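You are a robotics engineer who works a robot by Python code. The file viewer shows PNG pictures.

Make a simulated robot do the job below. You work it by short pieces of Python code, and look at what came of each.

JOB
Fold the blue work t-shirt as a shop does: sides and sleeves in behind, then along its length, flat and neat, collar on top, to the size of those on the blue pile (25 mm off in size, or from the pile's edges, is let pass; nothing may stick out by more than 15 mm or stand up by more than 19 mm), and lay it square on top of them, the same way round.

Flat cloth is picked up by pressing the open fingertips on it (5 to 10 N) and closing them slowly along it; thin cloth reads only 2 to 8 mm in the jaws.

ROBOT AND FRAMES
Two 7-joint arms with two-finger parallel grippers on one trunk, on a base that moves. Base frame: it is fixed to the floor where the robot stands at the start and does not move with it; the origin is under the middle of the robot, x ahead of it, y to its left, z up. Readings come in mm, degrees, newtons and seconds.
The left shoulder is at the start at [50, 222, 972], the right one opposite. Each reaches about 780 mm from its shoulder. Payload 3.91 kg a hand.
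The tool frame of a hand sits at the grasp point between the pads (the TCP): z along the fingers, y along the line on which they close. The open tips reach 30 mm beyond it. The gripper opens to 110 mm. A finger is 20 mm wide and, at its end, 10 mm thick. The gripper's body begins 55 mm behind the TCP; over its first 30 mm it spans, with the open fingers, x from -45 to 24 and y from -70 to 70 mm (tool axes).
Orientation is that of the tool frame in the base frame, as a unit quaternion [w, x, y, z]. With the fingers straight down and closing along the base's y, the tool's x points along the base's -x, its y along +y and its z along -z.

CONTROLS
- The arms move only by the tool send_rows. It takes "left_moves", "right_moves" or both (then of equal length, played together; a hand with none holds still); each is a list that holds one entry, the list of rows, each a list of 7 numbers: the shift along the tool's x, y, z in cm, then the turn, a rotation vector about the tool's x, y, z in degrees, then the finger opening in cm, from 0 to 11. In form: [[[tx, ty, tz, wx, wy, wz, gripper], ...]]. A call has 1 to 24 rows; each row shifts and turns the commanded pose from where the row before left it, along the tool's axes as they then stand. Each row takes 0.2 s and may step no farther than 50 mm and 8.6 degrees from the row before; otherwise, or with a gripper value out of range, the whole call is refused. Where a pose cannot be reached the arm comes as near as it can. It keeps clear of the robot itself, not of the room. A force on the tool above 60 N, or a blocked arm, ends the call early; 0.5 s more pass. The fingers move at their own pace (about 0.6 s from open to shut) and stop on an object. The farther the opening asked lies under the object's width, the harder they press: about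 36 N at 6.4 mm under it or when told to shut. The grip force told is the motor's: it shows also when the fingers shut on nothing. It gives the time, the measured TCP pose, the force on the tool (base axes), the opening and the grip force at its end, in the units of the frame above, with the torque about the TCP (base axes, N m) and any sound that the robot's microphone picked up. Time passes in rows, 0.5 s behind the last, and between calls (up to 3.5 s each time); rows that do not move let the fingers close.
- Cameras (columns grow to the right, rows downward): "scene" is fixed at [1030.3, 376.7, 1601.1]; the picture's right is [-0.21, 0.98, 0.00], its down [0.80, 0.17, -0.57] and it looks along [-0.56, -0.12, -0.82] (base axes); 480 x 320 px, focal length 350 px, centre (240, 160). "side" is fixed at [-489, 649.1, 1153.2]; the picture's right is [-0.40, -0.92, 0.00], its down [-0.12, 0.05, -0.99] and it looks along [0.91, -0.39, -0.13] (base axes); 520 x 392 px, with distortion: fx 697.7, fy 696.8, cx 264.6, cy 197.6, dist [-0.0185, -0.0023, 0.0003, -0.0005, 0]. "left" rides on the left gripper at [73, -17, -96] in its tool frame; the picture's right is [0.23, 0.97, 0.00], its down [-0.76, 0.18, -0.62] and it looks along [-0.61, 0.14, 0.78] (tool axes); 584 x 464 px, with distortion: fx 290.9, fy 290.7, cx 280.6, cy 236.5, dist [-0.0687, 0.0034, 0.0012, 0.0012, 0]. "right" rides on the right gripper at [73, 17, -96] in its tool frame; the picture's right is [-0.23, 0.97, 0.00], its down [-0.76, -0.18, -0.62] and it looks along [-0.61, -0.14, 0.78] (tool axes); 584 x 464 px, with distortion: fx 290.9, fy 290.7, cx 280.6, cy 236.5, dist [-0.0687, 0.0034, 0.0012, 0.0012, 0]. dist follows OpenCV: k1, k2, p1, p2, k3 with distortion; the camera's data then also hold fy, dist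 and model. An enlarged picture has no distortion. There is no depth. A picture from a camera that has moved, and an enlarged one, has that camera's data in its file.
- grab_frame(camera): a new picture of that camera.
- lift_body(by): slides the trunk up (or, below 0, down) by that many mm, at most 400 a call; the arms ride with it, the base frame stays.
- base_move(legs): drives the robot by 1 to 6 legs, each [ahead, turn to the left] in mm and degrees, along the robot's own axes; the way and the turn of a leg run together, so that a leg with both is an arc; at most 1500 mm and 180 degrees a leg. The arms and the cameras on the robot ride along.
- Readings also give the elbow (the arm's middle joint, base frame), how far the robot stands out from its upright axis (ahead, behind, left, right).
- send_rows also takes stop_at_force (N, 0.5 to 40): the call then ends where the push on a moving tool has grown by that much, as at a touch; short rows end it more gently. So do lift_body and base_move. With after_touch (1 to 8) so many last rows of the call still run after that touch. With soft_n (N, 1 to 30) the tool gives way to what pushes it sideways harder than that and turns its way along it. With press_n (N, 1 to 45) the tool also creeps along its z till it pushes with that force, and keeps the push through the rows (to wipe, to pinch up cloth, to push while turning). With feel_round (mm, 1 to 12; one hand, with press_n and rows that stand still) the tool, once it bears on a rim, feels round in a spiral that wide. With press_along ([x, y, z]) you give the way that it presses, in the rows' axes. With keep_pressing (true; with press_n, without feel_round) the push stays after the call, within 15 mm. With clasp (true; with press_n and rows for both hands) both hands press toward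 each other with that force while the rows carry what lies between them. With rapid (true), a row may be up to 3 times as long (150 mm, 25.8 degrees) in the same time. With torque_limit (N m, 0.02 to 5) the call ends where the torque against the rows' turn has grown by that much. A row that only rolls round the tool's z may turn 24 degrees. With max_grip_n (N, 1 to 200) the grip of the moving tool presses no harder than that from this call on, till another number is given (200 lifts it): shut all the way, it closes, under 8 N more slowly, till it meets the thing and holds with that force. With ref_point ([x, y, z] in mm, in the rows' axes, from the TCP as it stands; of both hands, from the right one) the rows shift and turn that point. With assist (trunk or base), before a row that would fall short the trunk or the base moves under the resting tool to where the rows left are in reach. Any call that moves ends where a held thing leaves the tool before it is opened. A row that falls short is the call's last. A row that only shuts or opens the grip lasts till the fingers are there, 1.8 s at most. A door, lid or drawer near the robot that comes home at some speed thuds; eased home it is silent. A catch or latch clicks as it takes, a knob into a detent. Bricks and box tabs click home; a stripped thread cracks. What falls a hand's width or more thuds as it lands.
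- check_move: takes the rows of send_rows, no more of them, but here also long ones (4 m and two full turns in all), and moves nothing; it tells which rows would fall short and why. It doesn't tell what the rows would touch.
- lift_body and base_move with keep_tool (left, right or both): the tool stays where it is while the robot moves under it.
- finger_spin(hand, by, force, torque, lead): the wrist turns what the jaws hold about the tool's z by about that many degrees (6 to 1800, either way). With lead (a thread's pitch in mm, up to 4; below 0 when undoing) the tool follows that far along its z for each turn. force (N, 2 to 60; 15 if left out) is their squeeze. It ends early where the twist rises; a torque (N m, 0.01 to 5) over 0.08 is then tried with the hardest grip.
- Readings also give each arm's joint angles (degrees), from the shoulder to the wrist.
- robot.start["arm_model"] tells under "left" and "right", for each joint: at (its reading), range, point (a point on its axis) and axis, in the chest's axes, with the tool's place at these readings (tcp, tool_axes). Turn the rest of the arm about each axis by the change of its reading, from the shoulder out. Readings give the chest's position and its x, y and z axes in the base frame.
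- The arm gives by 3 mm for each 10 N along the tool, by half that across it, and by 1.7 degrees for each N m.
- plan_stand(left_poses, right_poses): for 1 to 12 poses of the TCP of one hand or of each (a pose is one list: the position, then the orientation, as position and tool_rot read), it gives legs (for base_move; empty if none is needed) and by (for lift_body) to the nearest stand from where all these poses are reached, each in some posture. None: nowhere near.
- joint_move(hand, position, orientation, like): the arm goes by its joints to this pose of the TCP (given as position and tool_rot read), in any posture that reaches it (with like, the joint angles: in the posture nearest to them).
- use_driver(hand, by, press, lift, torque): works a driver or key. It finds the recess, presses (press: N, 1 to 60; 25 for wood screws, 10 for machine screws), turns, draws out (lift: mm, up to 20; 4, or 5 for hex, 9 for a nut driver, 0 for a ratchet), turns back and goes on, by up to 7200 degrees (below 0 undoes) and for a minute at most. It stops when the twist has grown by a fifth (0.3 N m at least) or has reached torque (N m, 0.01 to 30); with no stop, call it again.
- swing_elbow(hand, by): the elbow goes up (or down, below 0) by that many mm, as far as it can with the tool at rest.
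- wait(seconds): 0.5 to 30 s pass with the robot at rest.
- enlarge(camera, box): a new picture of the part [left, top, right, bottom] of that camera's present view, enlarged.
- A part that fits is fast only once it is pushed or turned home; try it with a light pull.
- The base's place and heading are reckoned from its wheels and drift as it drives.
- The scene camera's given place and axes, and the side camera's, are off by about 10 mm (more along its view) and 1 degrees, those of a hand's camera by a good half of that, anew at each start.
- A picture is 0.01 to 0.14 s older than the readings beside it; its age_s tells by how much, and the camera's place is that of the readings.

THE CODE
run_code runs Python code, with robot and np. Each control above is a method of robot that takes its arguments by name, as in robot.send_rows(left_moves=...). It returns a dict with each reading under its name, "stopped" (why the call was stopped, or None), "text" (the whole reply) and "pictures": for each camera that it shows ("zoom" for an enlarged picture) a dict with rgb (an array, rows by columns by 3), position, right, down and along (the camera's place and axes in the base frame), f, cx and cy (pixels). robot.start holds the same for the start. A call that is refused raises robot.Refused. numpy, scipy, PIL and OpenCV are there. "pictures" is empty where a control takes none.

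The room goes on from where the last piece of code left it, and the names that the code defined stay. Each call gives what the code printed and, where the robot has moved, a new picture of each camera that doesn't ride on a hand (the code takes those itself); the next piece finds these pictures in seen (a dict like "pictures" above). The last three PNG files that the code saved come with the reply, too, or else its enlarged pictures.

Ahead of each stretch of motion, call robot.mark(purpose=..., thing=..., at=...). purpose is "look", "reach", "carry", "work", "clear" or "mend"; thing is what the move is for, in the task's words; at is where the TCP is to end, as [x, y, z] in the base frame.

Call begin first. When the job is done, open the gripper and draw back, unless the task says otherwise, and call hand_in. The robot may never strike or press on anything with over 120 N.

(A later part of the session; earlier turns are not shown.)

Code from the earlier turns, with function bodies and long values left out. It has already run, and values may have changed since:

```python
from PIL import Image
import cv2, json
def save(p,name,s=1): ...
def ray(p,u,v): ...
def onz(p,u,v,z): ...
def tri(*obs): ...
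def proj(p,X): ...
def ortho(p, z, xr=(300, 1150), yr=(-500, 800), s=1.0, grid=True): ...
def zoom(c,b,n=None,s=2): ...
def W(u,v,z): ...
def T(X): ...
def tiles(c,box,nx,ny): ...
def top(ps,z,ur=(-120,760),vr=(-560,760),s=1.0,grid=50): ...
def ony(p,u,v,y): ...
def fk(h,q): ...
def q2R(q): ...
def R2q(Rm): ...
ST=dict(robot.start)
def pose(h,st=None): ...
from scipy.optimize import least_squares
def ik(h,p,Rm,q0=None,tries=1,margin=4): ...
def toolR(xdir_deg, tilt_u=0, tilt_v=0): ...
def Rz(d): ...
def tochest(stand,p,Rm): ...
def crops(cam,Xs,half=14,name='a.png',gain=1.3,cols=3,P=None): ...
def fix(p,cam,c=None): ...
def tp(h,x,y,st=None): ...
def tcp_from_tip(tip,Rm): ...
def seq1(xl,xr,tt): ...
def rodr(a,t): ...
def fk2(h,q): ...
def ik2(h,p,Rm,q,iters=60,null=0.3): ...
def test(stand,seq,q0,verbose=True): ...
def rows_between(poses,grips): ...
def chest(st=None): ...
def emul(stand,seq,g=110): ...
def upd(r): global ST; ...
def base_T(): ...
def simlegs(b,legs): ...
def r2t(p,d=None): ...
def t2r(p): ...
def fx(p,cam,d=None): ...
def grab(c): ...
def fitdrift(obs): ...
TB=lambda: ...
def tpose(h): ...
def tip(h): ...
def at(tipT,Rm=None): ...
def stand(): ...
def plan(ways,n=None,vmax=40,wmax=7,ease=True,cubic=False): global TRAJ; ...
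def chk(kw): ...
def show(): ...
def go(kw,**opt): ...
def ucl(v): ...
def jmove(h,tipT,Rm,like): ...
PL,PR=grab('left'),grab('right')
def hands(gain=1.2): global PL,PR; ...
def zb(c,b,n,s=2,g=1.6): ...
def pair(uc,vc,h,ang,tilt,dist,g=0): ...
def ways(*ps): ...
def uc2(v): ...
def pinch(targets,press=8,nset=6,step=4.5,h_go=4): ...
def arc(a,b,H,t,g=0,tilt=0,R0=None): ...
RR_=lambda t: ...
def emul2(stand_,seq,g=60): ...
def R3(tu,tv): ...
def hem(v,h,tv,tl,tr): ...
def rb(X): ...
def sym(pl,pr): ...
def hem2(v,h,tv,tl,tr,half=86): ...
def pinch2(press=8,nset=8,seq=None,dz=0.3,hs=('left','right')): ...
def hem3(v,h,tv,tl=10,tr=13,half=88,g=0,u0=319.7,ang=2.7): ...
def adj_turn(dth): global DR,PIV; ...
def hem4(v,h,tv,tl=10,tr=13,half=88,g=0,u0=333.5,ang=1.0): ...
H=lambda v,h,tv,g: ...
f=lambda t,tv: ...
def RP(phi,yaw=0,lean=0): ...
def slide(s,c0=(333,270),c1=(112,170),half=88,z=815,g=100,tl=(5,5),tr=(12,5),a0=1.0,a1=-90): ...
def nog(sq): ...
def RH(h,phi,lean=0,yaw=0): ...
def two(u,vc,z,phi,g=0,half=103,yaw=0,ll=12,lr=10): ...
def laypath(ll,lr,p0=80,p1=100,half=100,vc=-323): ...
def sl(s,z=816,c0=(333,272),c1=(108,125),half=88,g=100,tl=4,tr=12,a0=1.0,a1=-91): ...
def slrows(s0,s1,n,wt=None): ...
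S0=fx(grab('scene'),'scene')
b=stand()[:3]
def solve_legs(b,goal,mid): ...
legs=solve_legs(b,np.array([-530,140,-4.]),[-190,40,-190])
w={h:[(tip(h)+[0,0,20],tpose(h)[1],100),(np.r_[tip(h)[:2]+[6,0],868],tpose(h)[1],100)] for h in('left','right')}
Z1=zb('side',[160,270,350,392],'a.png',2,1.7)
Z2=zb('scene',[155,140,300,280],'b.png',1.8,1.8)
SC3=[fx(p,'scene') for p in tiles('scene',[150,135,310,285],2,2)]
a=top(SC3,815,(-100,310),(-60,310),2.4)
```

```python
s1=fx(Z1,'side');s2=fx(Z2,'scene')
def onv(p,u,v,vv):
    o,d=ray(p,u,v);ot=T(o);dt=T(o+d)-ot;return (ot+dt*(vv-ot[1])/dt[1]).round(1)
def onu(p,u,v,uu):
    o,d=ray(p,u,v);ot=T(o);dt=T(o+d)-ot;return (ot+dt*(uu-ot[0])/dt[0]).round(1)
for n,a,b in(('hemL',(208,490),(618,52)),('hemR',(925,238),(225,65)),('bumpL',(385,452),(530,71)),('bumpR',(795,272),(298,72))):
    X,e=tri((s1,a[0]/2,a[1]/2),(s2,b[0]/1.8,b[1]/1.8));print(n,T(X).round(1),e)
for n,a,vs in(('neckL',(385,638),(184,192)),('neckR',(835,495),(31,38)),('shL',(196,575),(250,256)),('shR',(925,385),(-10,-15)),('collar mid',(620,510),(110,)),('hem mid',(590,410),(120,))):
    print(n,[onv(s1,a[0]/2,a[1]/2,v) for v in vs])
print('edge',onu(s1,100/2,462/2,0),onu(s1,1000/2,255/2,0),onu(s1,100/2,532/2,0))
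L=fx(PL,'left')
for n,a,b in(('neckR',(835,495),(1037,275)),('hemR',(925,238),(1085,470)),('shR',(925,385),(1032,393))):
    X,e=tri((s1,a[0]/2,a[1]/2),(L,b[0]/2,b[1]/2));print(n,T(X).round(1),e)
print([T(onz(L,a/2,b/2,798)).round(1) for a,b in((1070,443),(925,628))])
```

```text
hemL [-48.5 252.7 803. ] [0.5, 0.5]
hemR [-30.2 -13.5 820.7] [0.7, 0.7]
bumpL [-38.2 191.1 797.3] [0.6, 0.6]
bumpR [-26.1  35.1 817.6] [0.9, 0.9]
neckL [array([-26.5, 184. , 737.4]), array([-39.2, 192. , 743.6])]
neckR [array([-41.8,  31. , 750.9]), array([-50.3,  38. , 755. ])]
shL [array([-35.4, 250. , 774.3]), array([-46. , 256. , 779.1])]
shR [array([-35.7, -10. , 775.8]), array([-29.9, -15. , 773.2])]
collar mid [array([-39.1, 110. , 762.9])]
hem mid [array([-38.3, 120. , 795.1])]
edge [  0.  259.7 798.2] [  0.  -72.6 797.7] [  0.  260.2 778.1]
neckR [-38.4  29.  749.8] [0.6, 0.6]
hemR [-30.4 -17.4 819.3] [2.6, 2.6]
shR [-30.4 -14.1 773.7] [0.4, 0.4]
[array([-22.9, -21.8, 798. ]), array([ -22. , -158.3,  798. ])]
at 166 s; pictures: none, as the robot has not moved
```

```python
def fingerpts(h,w=None):
    p,Rm=tpose(h);w=ST[h+'_gripper_width'] if w is None else w
    return [p+Rm@np.array([x,s*y,30]) for s in(-1,1) for x,y in((-10,w/2),(10,w/2),(10,w/2+10),(-10,w/2+10))]
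def overlay(pic,cam,pts,name,s=2,g=1.6):
    q=fx(pic,cam);im=cv2.resize(np.clip(np.array(pic['rgb'],float)*g,0,255).astype(np.uint8),None,fx=s,fy=s,interpolation=cv2.INTER_CUBIC)
    for X in pts:
        u,v=proj(q,W(*X))[0]
        if abs(u)<5000 and abs(v)<5000: cv2.circle(im,(int(round((u+0.5)*s-0.5)),int(round((v+0.5)*s-0.5))),2,(255,0,0),-1)
    Image.fromarray(im).save(name)
pts=fingerpts('left')+fingerpts('right')
Za=zoom('side',[355,235,520,345]);overlay(Za,'side',pts,'a.png')
Zb=zoom('scene',[110,30,230,110]);overlay(Zb,'scene',pts,'b.png',g=2.2)
overlay(PL,'left',[(0,v,z) for v in range(-300,60,30) for z in(798,778)]+[(-38.4,29,749.8),(-30.2,-13.5,820.7)],'c.png')
LL,LR=30,18
def cl(u,z,g,phi=0,vl=222,vr=8):
    Rl,Rr=RH('left',phi,LL),RH('right',phi,LR)
    return {'left':(np.array([u-2,vl-(u+8)*np.tan(np.radians(LL))*(u<-8),z]),Rl,g),'right':(np.array([u,vr-(u+8)*np.tan(np.radians(LR))*(u<-8),z]),Rr,g)}
S=stand();tp_,Rm,_=cl(-115,786,100)['right']
p,Rc=tochest(S,tcp_from_tip(tp_,Rm),Rm);e,qR=ik2('right',p,Rc,[20,11,-87,76,-64,-87,20]);print(e,qR.round())
q0r=np.array(ST['right_joint angles'])
for s in np.linspace(0,1,9):
    a,b,ptsj,_=fk2('right',q0r*(1-s)+qR*s);tt=lambda x:(Rz(S[2])@x+[S[0],S[1],972+S[3]]).round()
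    print(round(s,2),'tip',tt(a+30*b[:,2]),'wrist',tt(ptsj[5]),'elbow',tt(ptsj[3]))
```

```text
2.0262345008731541e-13 [ 14.   9. -80.  71. -75. -86.  25.]
0.0 tip [-273. -142.  867.] wrist [-264.  -97. 1082.] elbow [-361. -350. 1180.]
0.12 tip [-259.  -42.  830.] wrist [-244.  -80. 1047.] elbow [-339. -332. 1151.]
0.25 tip [-240.   57.  822.] wrist [-232.  -59. 1008.] elbow [-324. -311. 1115.]
0.38 tip [-209.  139.  835.] wrist [-226.  -35.  968.] elbow [-319. -286. 1077.]
0.5 tip [-163.  190.  858.] wrist [-229.   -8.  928.] elbow [-324. -257. 1038.]
0.62 tip [-113.  200.  872.] wrist [-240.   21.  889.] elbow [-338. -227. 1001.]
0.75 tip [-75. 169. 864.] wrist [-259.   51.  851.] elbow [-360. -193.  968.]
0.88 tip [-70. 111. 832.] wrist [-287.   81.  816.] elbow [-390. -158.  941.]
1.0 tip [-115.   43.  786.] wrist [-324.  111.  786.] elbow [-426. -122.  923.]
at 166 s; pictures: a.png, b.png, c.png
```

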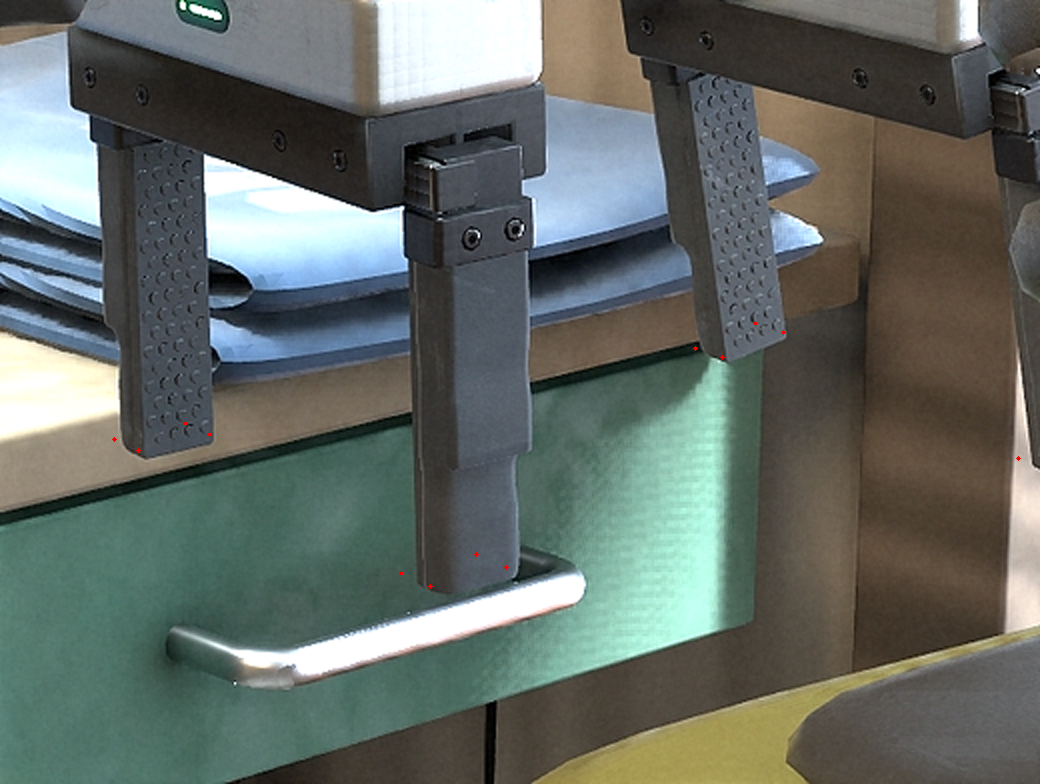

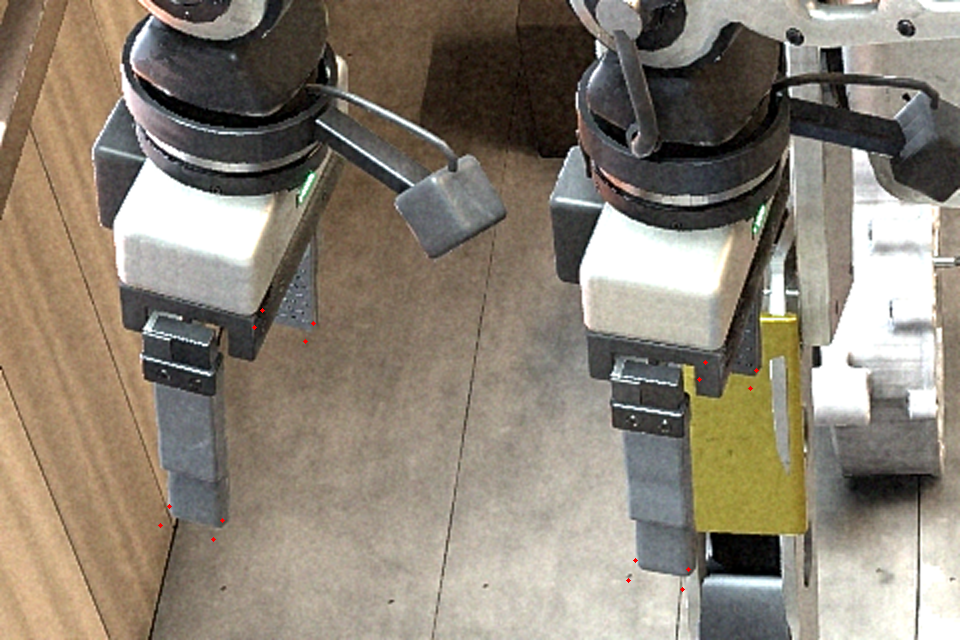

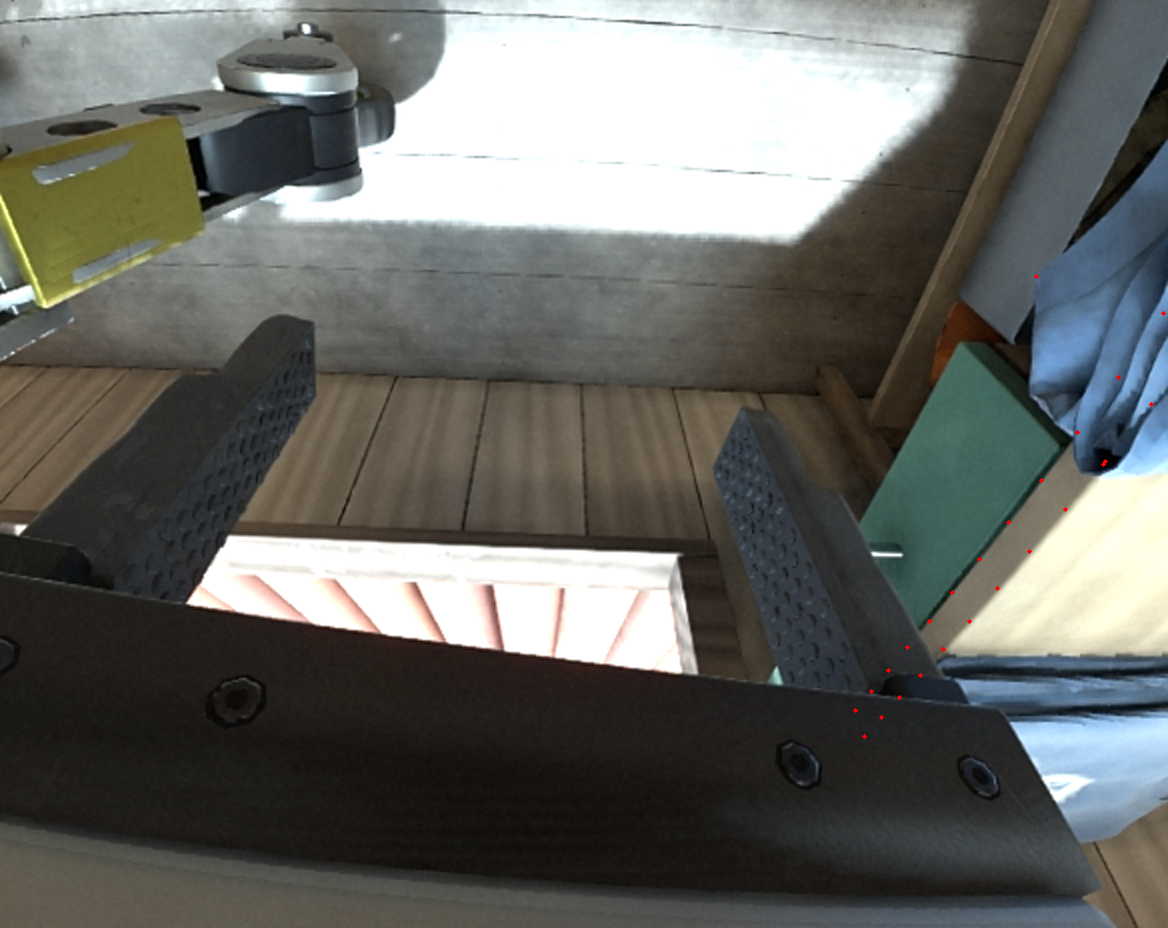

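```python
def jpath(h,qa,qb,S,w=110,verbose=False):
    mx=-1e9;mv=-1e9
    for s in np.linspace(0,1,21):
        a,b,ptsj,_=fk2(h,qa*(1-s)+qb*s);tt=lambda x:(Rz(S[2])@x+[S[0],S[1],972+S[3]])
        P=np.array([tt(a+b@np.array(o,float)) for o in((0,w/2+10,30),(0,-w/2-10,30),(115,0,-105),(0,70,-60),(0,-70,-60))])
        mx=max(mx,P[:,0].max());mv=max(mv,P[:,1].max())
        if verbose and round(s*20)%4==0: print(round(s,2),'tip',tt(a+30*b[:,2]).round(),'wrist',tt(ptsj[5]).round(),'elbow',tt(ptsj[3]).round())
    return round(mx),round(mv)
for tp_,phi,ln in(((-150,20,800),10,0),((-150,20,800),10,10),((-150,-20,800),10,0),((-170,30,800),15,5),((-140,30,800),15,-10),((-140,10,800),20,-10),((-160,40,790),5,18),((-180,50,790),5,18)):
    Rm=RH('right',phi,ln);p,Rc=tochest(S,tcp_from_tip(np.array(tp_,float),Rm),Rm);e,q=ik2('right',p,Rc,[20,11,-87,76,-64,-87,20])
    print(tp_,phi,ln,round(e),q.round(),jpath('right',q0r,q,S))
```

```text
(-150, 20, 800) 10 0 0 [ 17.  32. -88. 100. -67. -74.  19.] (-130, 188)
(-150, 20, 800) 10 10 0 [ 13.  25. -83.  96. -66. -81.  14.] (-119, 206)
(-150, -20, 800) 10 0 0 [ 17.  39. -88. 102. -67. -72.  23.] (-129, 167)
(-170, 30, 800) 15 5 0 [ 12.  29. -85. 103. -62. -79.  11.] (-138, 204)
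(-140, 30, 800) 15 -10 0 [ 22.  38. -90. 104. -61. -62.  20.] (-122, 177)
(-140, 10, 800) 20 -10 0 [ 23.  42. -89. 109. -54. -59.  17.] (-117, 167)
(-160, 40, 790) 5 18 0 [  8.  14. -80.  83. -75. -88.  17.] (-100, 228)
(-180, 50, 790) 5 18 0 [  5.  13. -80.  83. -78. -89.  17.] (-116, 233)
at 166 s; pictures: none, as the robot has not moved
```

```python
wl=[(np.array([-200,150,845.]),RH('left',50,18),104),(np.array([-135,262,797.]),RH('left',12,28),104),cl(-95,787,104)['left']]
kw=plan({'left':wl},cubic=True,wmax=7.5)
t=robot.check_move(**kw)['text'];print(t)
if 'every row' in t:
    robot.mark(purpose='reach',thing='left shoulder of the folded blue t-shirt',at=at((-10,222,806),RH('left',0,LL)))
    go(kw)
    Rm=RH('right',8,8);tp_=np.array([-160,35,795.]);p,Rc=tochest(stand(),tcp_from_tip(tp_,Rm),Rm);e,q=ik2('right',p,Rc,[15,28,-86,98,-67,-78,17]);print(e,q.round(),jpath('right',np.array(ST['right_joint angles']),q,stand()))
    robot.mark(purpose='reach',thing='right shoulder of the folded blue t-shirt',at=at((-8,8,806),RH('right',0,LR)))
    jmove('right',tp_,Rm,q)
    hands(1.3)
```

```text
left rows 15 max step 28 mm 7.0 deg
every row is in reach
TEXT ["left joints allow a turn about the tool's z of: [230.0, -110.0]"]
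left tip [-97.1 271.8 786.6] z-axis [ 0.86 -0.5  -0.  ] w 104.4 gf 0.0 F [-4.7  0.3 -0.4] q [42.0, 42.9, -121.5, 85.5, -81.8, -73.8, 58.7] elbow [-296.  532. 1033.]
right tip [-272.3 -141.6  867.3] z-axis [-0.04 -0.2  -0.98] w 98.6 gf 0.0 F [0.9 0.1 1.5] q [82.0, 60.7, -113.1, 133.9, -115.9, 83.7, -6.9] elbow [-361. -350. 1181.]
stand [-526.9  139.5   -5.1  238.9] t 169.1 stopped None
2.368863005082115e-13 [  9.  23. -81.  93. -72. -79.  16.] (-127, 212)
Traceback (most recent call last):
  File "code83", line 9, in <module>
    jmove('right',tp_,Rm,q)
    ~~~~~^^^^^^^^^^^^^^^^^^
  File "code22", line 4, in jmove
    r=upd(robot.joint_move(hand=h,position=[float(a) for a in p],orientation=[float(a) for a in R2q(Rb)],like=[float(a) for a in like]));show();return r
          ~~~~~~~~~~~~~~~~^^^^^^^^^^^^^^^^^^^^^^^^^^^^^^^^^^^^^^^^^^^^^^^^^^^^^^^^^^^^^^^^^^^^^^^^^^^^^^^^^^^^^^^^^^^^^^^^^^^^^^^^^^^^^
Refused: it found no way there; nothing moved
at 169 s; pictures: scene, side
```

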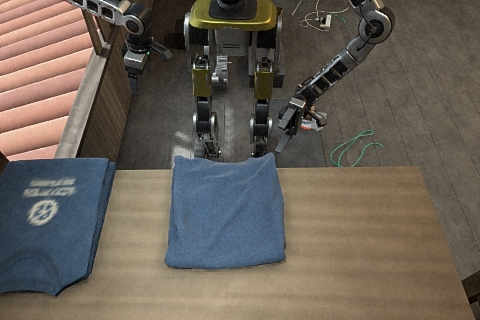

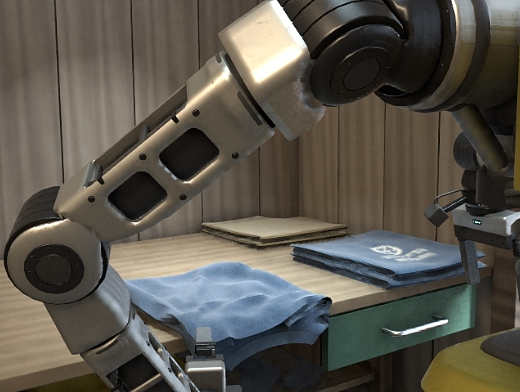

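```python
S=stand();q0r=np.array(ST['right_joint angles'])
cands=[((-135,25,800),12,0),((-130,10,810),18,-5),((-125,0,820),25,-10),((-120,-30,820),25,-5),((-120,-60,830),30,-10),((-110,-20,850),35,-20)]
for tp_,phi,ln in cands:
    Rm=RH('right',phi,ln);tp_=np.array(tp_,float);p,Rc=tochest(S,tcp_from_tip(tp_,Rm),Rm);e,q=ik2('right',p,Rc,[22,35,-90,98,-62,-70,20])
    m=jpath('right',q0r,q,S);print(tp_,phi,ln,round(e),q.round(),m)
    if m[0]>-88: continue
    try:
        jmove('right',tp_,Rm,q);break
    except robot.Refused as ex: print('refused',ex)
hands(1.3)
```

```text
[-135.   25.  800.] 12 0 0 [ 17.  31. -86. 100. -63. -71.  16.] (-114, 193)
left tip [-97.2 272.3 787.4] z-axis [ 0.87 -0.5  -0.  ] w 104.4 gf 0.1 F [-4.2  0.9  0.1] q [42.1, 43.1, -121.5, 85.9, -81.8, -73.8, 58.5] elbow [-295.  533. 1034.]
right tip [-135.2   24.4  799.6] z-axis [ 0.98  0.   -0.21] w 98.6 gf 0.1 F [1.9 1.4 1.5] q [14.9, 31.0, -82.9, 99.7, -64.1, -69.4, 15.0] elbow [-439. -228.  954.]
stand [-526.9  139.4   -5.1  238.3] t 173.0 stopped None
at 173 s; pictures: scene, side, a.png, b.png
```

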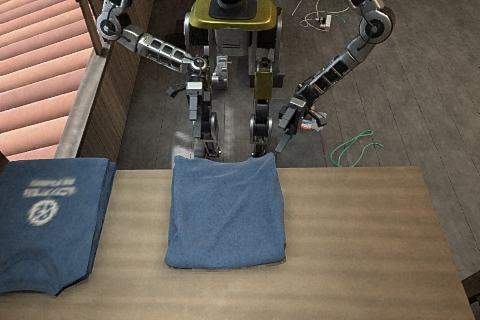

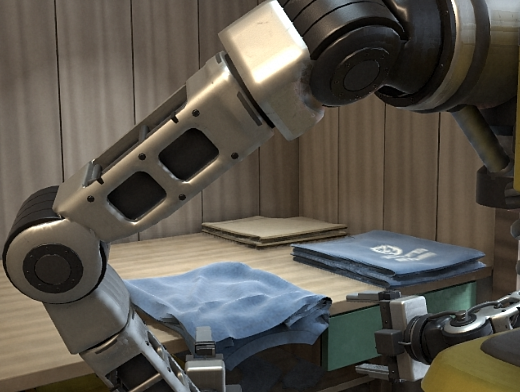

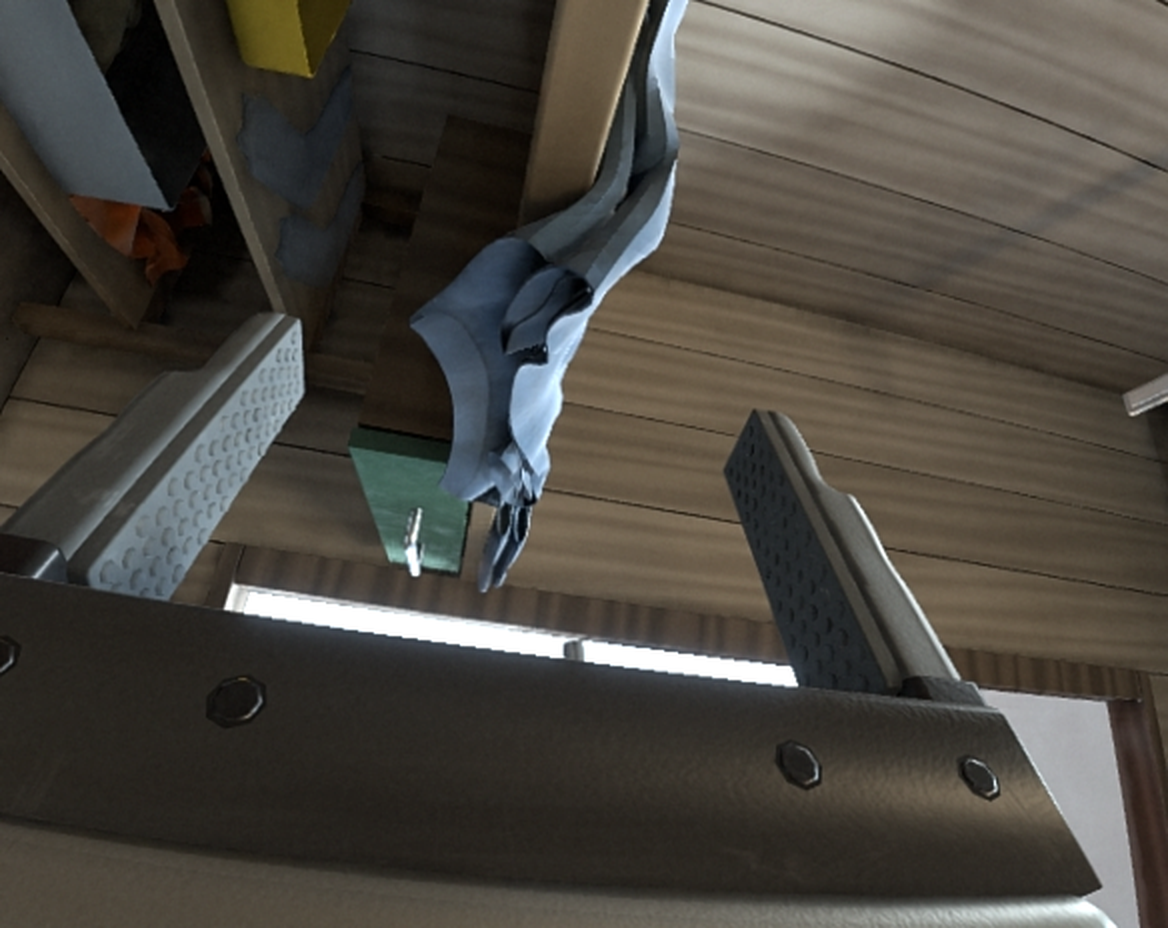

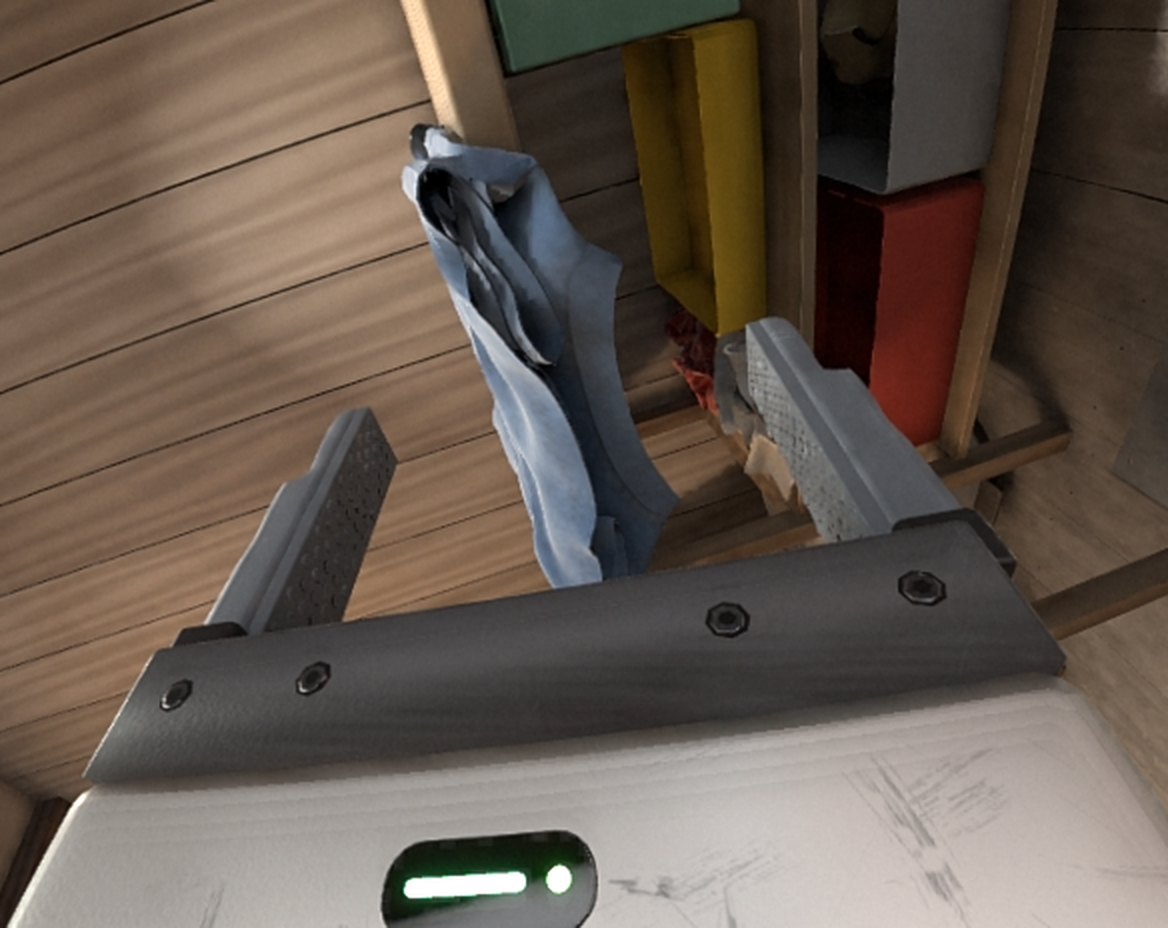

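```python
L=fx(PL,'left');Rr=fx(PR,'right')
for n,a,b,c in(('neckL',(413,320),(679,499),(385,638)),('neckR',(440,483),(621,266),(835,495)),('hem flap R',(487,452),(549,365),(712,405))):
    X,e=tri((L,a[0]/2,a[1]/2),(Rr,b[0]/2,b[1]/2));print(n,'hands',T(X).round(1),e,'| with side',[ (T(x[0]).round(1),x[1]) for x in (tri((L,a[0]/2,a[1]/2),(s1,c[0]/2,c[1]/2)),tri((Rr,b[0]/2,b[1]/2),(s1,c[0]/2,c[1]/2)))])
# table edge lines seen by the hand cameras
from scipy.optimize import least_squares
EO=[('left',PL,[(553,0),(535,125),(520,218)],778),('left',PL,[(646,0),(620,100),(597,178)],798),('right',PR,[(487,0),(520,148)],778)]
def er(x):
    out=[]
    for c,p,px,z in EO:
        q=fx(p,c)
        for a,b in px:
            o,d=ray(q,a/2,b/2);ot=T(o);dt=T(o+d)-ot
            n=np.cross(dt,[0,1,0]);n/=np.linalg.norm(n);out.append((np.array([x[0],0,z+x[1]])-ot)@n)
    return np.array(out)
s=least_squares(er,[0,0]);print('edge u,dz',s.x.round(1),s.fun.round(1))
pts=[(0,v,z) for v in range(-100,360,20) for z in(800,780)]
overlay(PL,'left',pts,'a.png',g=1.3);overlay(PR,'right',pts,'b.png',g=1.3)
K=dict(ll=LL,lr=LR,half=107)
sq=nog(ways(cl(-80,786,104),cl(8,786,104),cl(-8,818,104),cl(-8,806,0),two(10,115,880,15,**K),two(60,115,1000,35,**K),two(90,115,1130,55,**K),two(-20,90,1185,65,**K)))
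print(emul2(stand(),sq,104))
q0={h:ST[h+'_joint angles'] for h in('left','right')}
o,q2=test(stand(),sq,q0)
```

```text
neckL hands [-18.9 182.5 738.5] [0.2, 0.2] | with side [(array([-19.2, 180.6, 736.4]), [2.4, 2.4]), (array([-21.5, 181. , 737.1]), [1.9, 1.9])]
neckR hands [-35.5  31.4 753.1] [0.1, 0.1] | with side [(array([-35.5,  27.3, 750.8]), [2.6, 2.6]), (array([-40.5,  30.1, 752.3]), [1.9, 1.9])]
hem flap R hands [-24.4  70.4 785.6] [6.0, 6.0] | with side [(array([-21. ,  62. , 779.8]), [0.2, 0.2]), (array([-30.3,  68.9, 788.2]), [4.0, 4.0])]
edge u,dz [-6.8 -1.8] [ 2.1  1.1  0.7  0.4 -0.8 -1.1 -0.4 -1.9]
every row is in reach
left [-82. 264. 786.] err 0 [  34   44 -107   84  -88  -65   58] elbow [-318  538 1019] sw 463
left [  6. 222. 786.] err 0 [ 37  34 -98  69 -89 -54  64] elbow [-290  490 1003] sw 505
left [-10. 222. 818.] err 0 [ 35  40 -93  82 -87 -51  55] elbow [-304  519 1013] sw 470
left [-10. 222. 806.] err 0 [ 33  38 -91  78 -90 -50  58] elbow [-309  512 1004] sw 480
left [ 10. 222. 880.] err 0 [ 41  50 -84 102 -52 -33  31] elbow [-301  558 1056] sw 400
left [  60.  222. 1000.] err 0 [  84   53 -102  108   27  -28   -7] elbow [-246  566 1187] sw 376
left [  90.  222. 1130.] err 0 [ 107   45 -101   89   99  -47  -50] elbow [-226  533 1273] sw 445
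left [ -20.  197. 1185.] err 0 [114  49 -93 105 103 -63 -33] elbow [-246  549 1296] sw 389
right [-80.  31. 786.] err 0 [ 15   9 -75  68 -76 -80  25] elbow [-418 -119  925] sw 507
right [  8.   8. 786.] err 0 [ 25   4 -71  53 -73 -70  31] elbow [-368 -101  942] sw 542
right [ -8.   8. 818.] err 0 [ 21   9 -69  68 -72 -72  22] elbow [-385 -127  937] sw 508
right [ -8.   8. 806.] err 0 [ 21   8 -68  64 -74 -71  25] elbow [-385 -120  936] sw 518
right [ 10.   8. 880.] err 0 [ 22  12 -58  90 -49 -71 -12] elbow [-380 -143  942] sw 442
right [  60.    8. 1000.] err 0 [ 41   4 -44  94 -18 -91 -47] elbow [-293 -110  994] sw 428
right [  90.    8. 1130.] err 0 [  72   -4  -38   70    7 -110  -60] elbow [-208  -80 1136] sw 503
right [ -20.  -17. 1185.] err 0 [118  21 -96  90  86 -99 -27] elbow [-254 -197 1343] sw 444
at 173 s; pictures: scene, side, a.png, b.png
```

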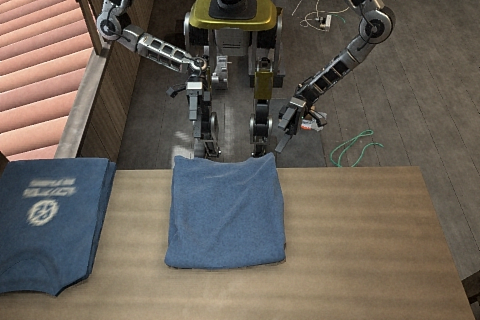

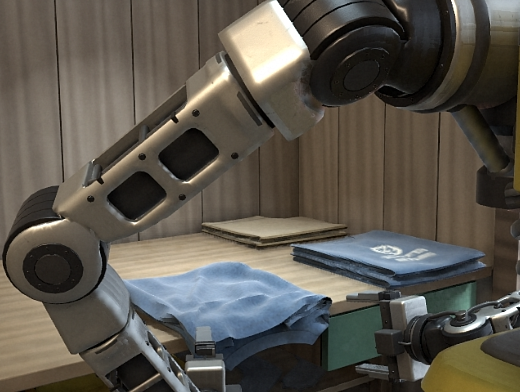

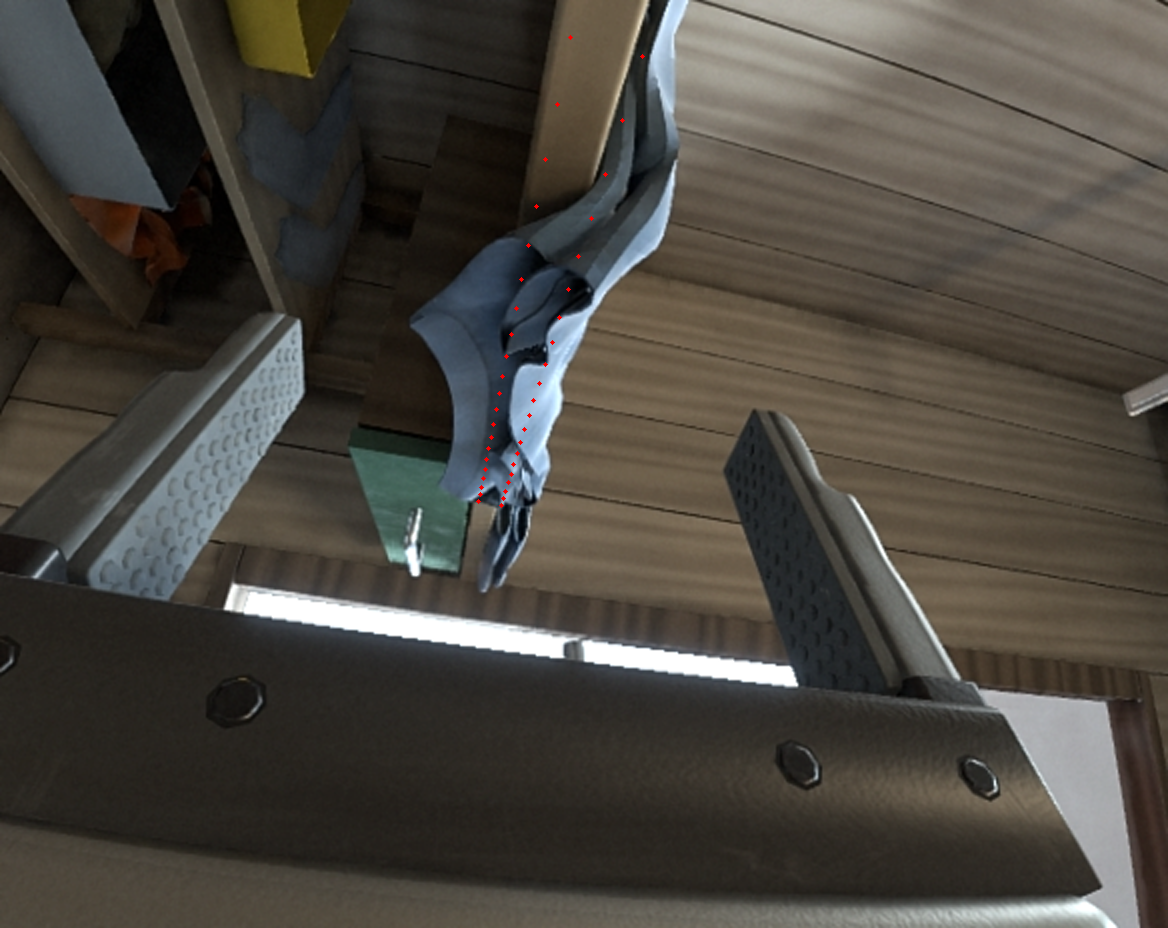

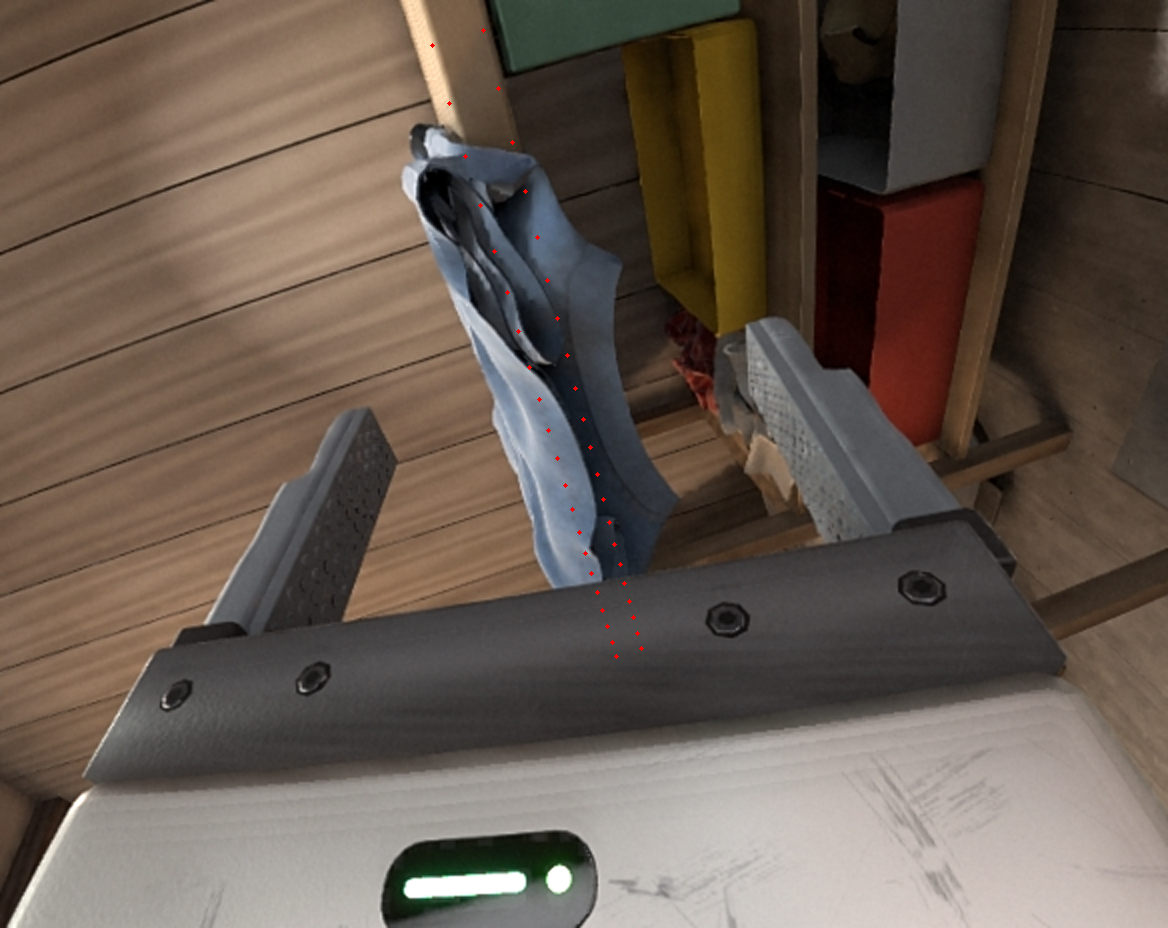

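```python
def cl2(u,z,g,dr=3):
    d=cl(u,z,g,vl=220);d['right']=(d['right'][0]+[0,0,dr],)+d['right'][1:];return d
a=cl2(-72,787,104)
w=ways(a,cl2(-20,787,104),cl2(8,792,104),cl2(4,806,104),cl2(-7,818,104,1))
kw=plan(w,n=14,vmax=28,wmax=6)
print(np.array([t[0] for t in TRAJ['right']]).round());print(np.array([t[0] for t in TRAJ['left']]).round())
t=robot.check_move(**kw)['text'];print(t)
```

```text
left rows 14 max step 22 mm 0.0 deg
right rows 14 max step 21 mm 3.8 deg
[[-132.   25.  799.]
 [-124.   27.  796.]
 [-114.   28.  794.]
 [-103.   28.  792.]
 [ -91.   29.  791.]
 [ -78.   29.  790.]
 [ -65.   28.  790.]
 [ -50.   23.  790.]
 [ -34.   16.  790.]
 [ -17.   11.  790.]
 [   4.    8.  793.]
 [   6.    8.  804.]
 [  -1.    8.  815.]
 [  -7.    8.  819.]]
[[-97. 272. 787.]
 [-96. 271. 787.]
 [-93. 269. 787.]
 [-89. 267. 787.]
 [-83. 263. 787.]
 [-77. 259. 787.]
 [-69. 254. 787.]
 [-55. 244. 787.]
 [-37. 233. 787.]
 [-19. 226. 787.]
 [  2. 221. 790.]
 [  4. 220. 801.]
 [ -3. 220. 813.]
 [ -9. 220. 818.]]
every row is in reach
at 173 s; pictures: scene, side
```

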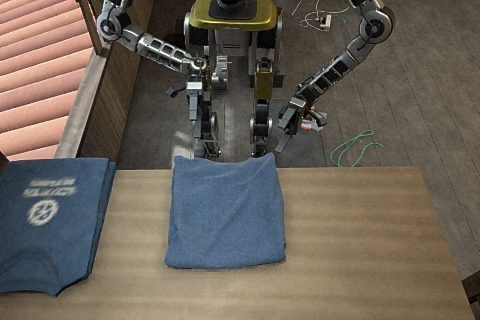

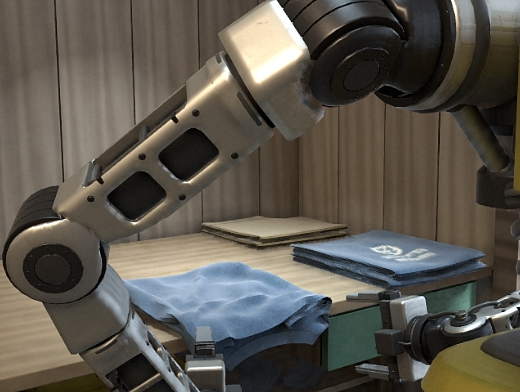

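```python
robot.mark(purpose='reach',thing='both shoulders of the folded blue t-shirt',at=at((-9,220,806),RH('left',0,LL)))
go(kw)
hands(1.3)
Z1=zb('side',[160,270,370,392],'c.png',2,1.5)
```

```text
TEXT ["left joints allow a turn about the tool's z of: [230.0, -110.0]", "right joints allow a turn about the tool's z of: [150.0, -230.0]"]
left tip [ -8.7 220.3 817.7] z-axis [ 0.87 -0.5  -0.  ] w 104.4 gf 0.0 F [-3.1  1.7 -0.8] q [49.8, 36.6, -115.9, 81.4, -74.3, -62.4, 57.5] elbow [-259.  502. 1043.]
right tip [ -7.2   7.8 819.3] z-axis [ 0.95 -0.31 -0.  ] w 104.6 gf 0.0 F [3.2 1.2 2. ] q [24.9, 10.7, -74.2, 68.2, -67.1, -74.8, 23.1] elbow [-372. -134.  944.]
stand [-526.9  139.4   -5.1  238.3] t 176.2 stopped None
at 176 s; pictures: scene, side, a.png, b.png, c.png
```

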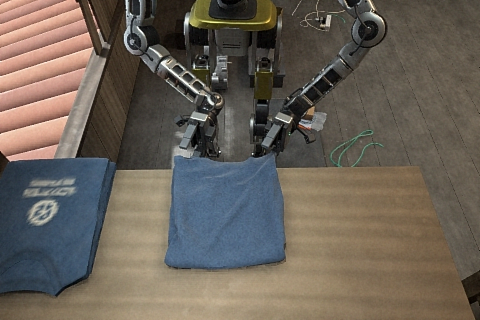

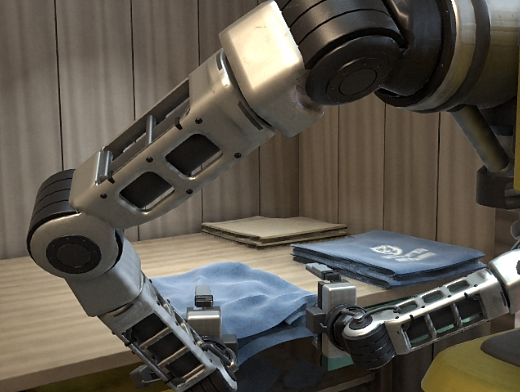

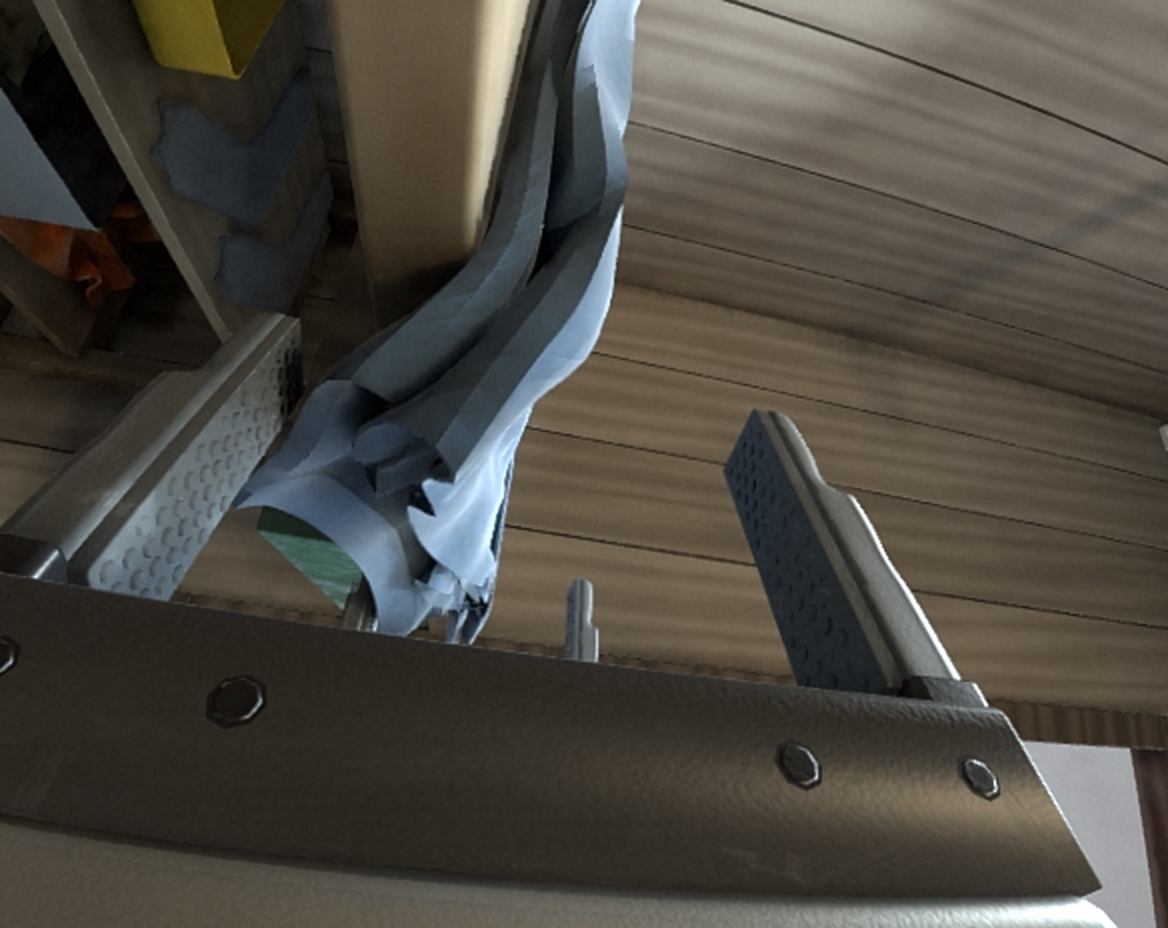

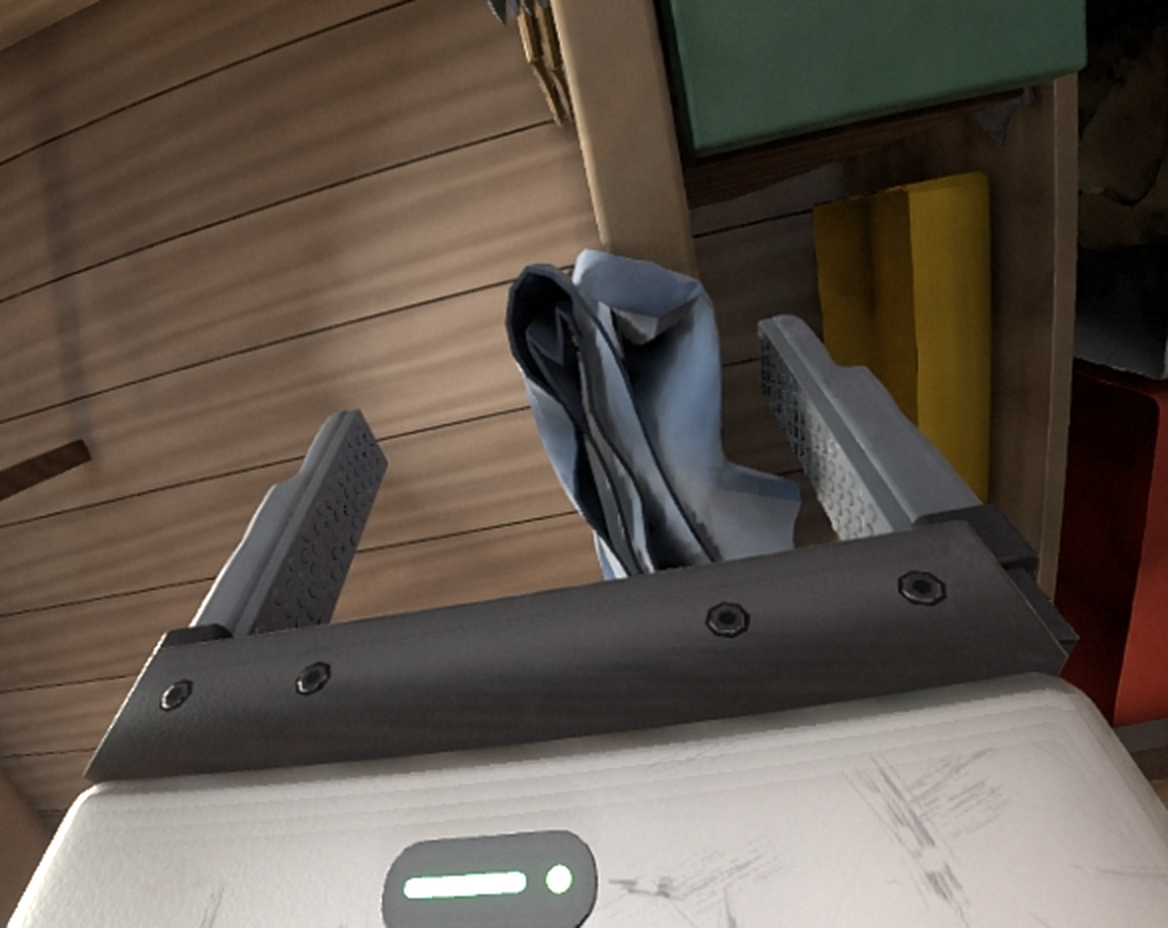

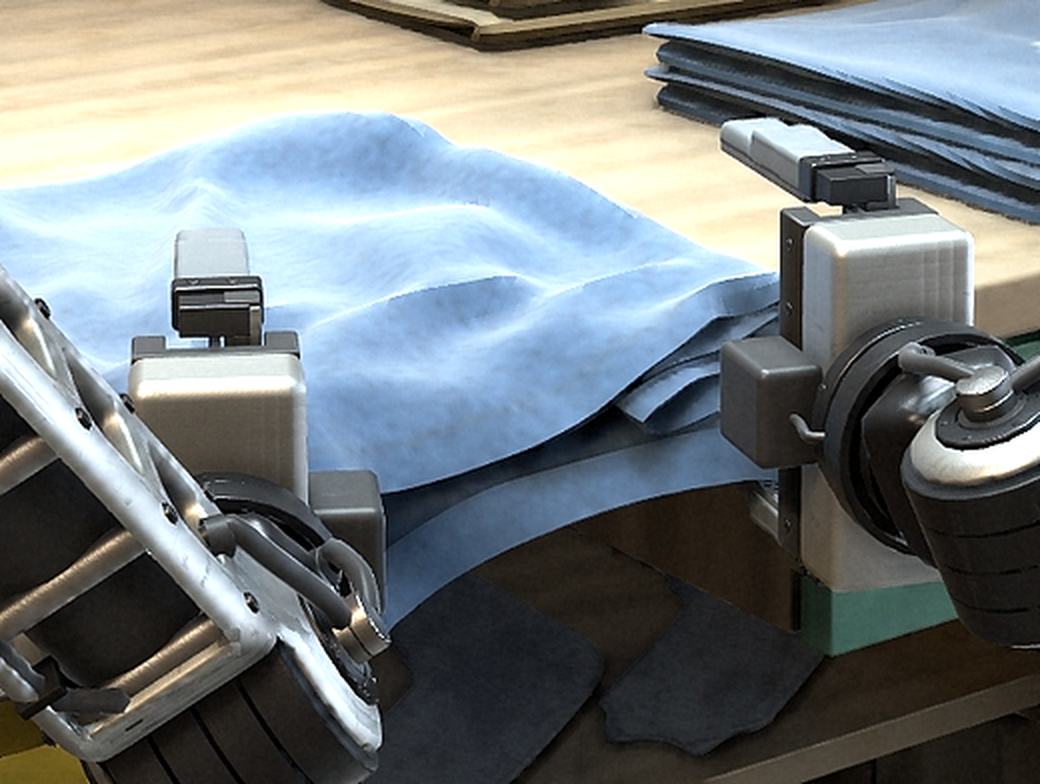

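```python
pts=fingerpts('left')+fingerpts('right')
Zb=zoom('scene',[165,110,300,200]);overlay(Zb,'scene',pts+[(0,v,798) for v in range(-60,340,20)],'a.png',s=2.5,g=2.0)
overlay(PR,'right',pts+[(0,v,z) for v in range(-100,30,10) for z in(798,778)]+[(-35.5,31.4,753)],'b.png',g=1.3)
overlay(PL,'left',pts+[(0,v,z) for v in range(200,360,10) for z in(798,778)]+[(-18.9,182.5,738.5)],'c.png',g=1.3)
EO0=EO
EO=EO0[:2]+[('left',PL,[(333,0),(355,170),(372,300)],778),('left',PL,[(533,0),(505,130),(480,240)],798)]
EO[0]=('left',dict(L0:=None) if False else EO0[0][1],EO0[0][2],778)
s=least_squares(er,[0,0]);print('left edge u,dz',s.x.round(1),s.fun.round(1))
EO=EO0[2:]+[('right',PR,[(655,0),(697,275)],778),('right',PR,[(550,0),(600,245)],798)]
s=least_squares(er,[0,0]);print('right edge u,dz',s.x.round(1),s.fun.round(1))
```

```text
left edge u,dz [5.9 0.2] [ 4.4  3.3  2.8  0.9 -0.4 -0.7  0.2  0.4  1.  -5.6 -4.2 -2. ]
right edge u,dz [-23.4   2.5] [ 1.7  0.3 -0.6 -1.2 -0.  -0.2]
at 176 s; pictures: a.png, b.png, c.png
```

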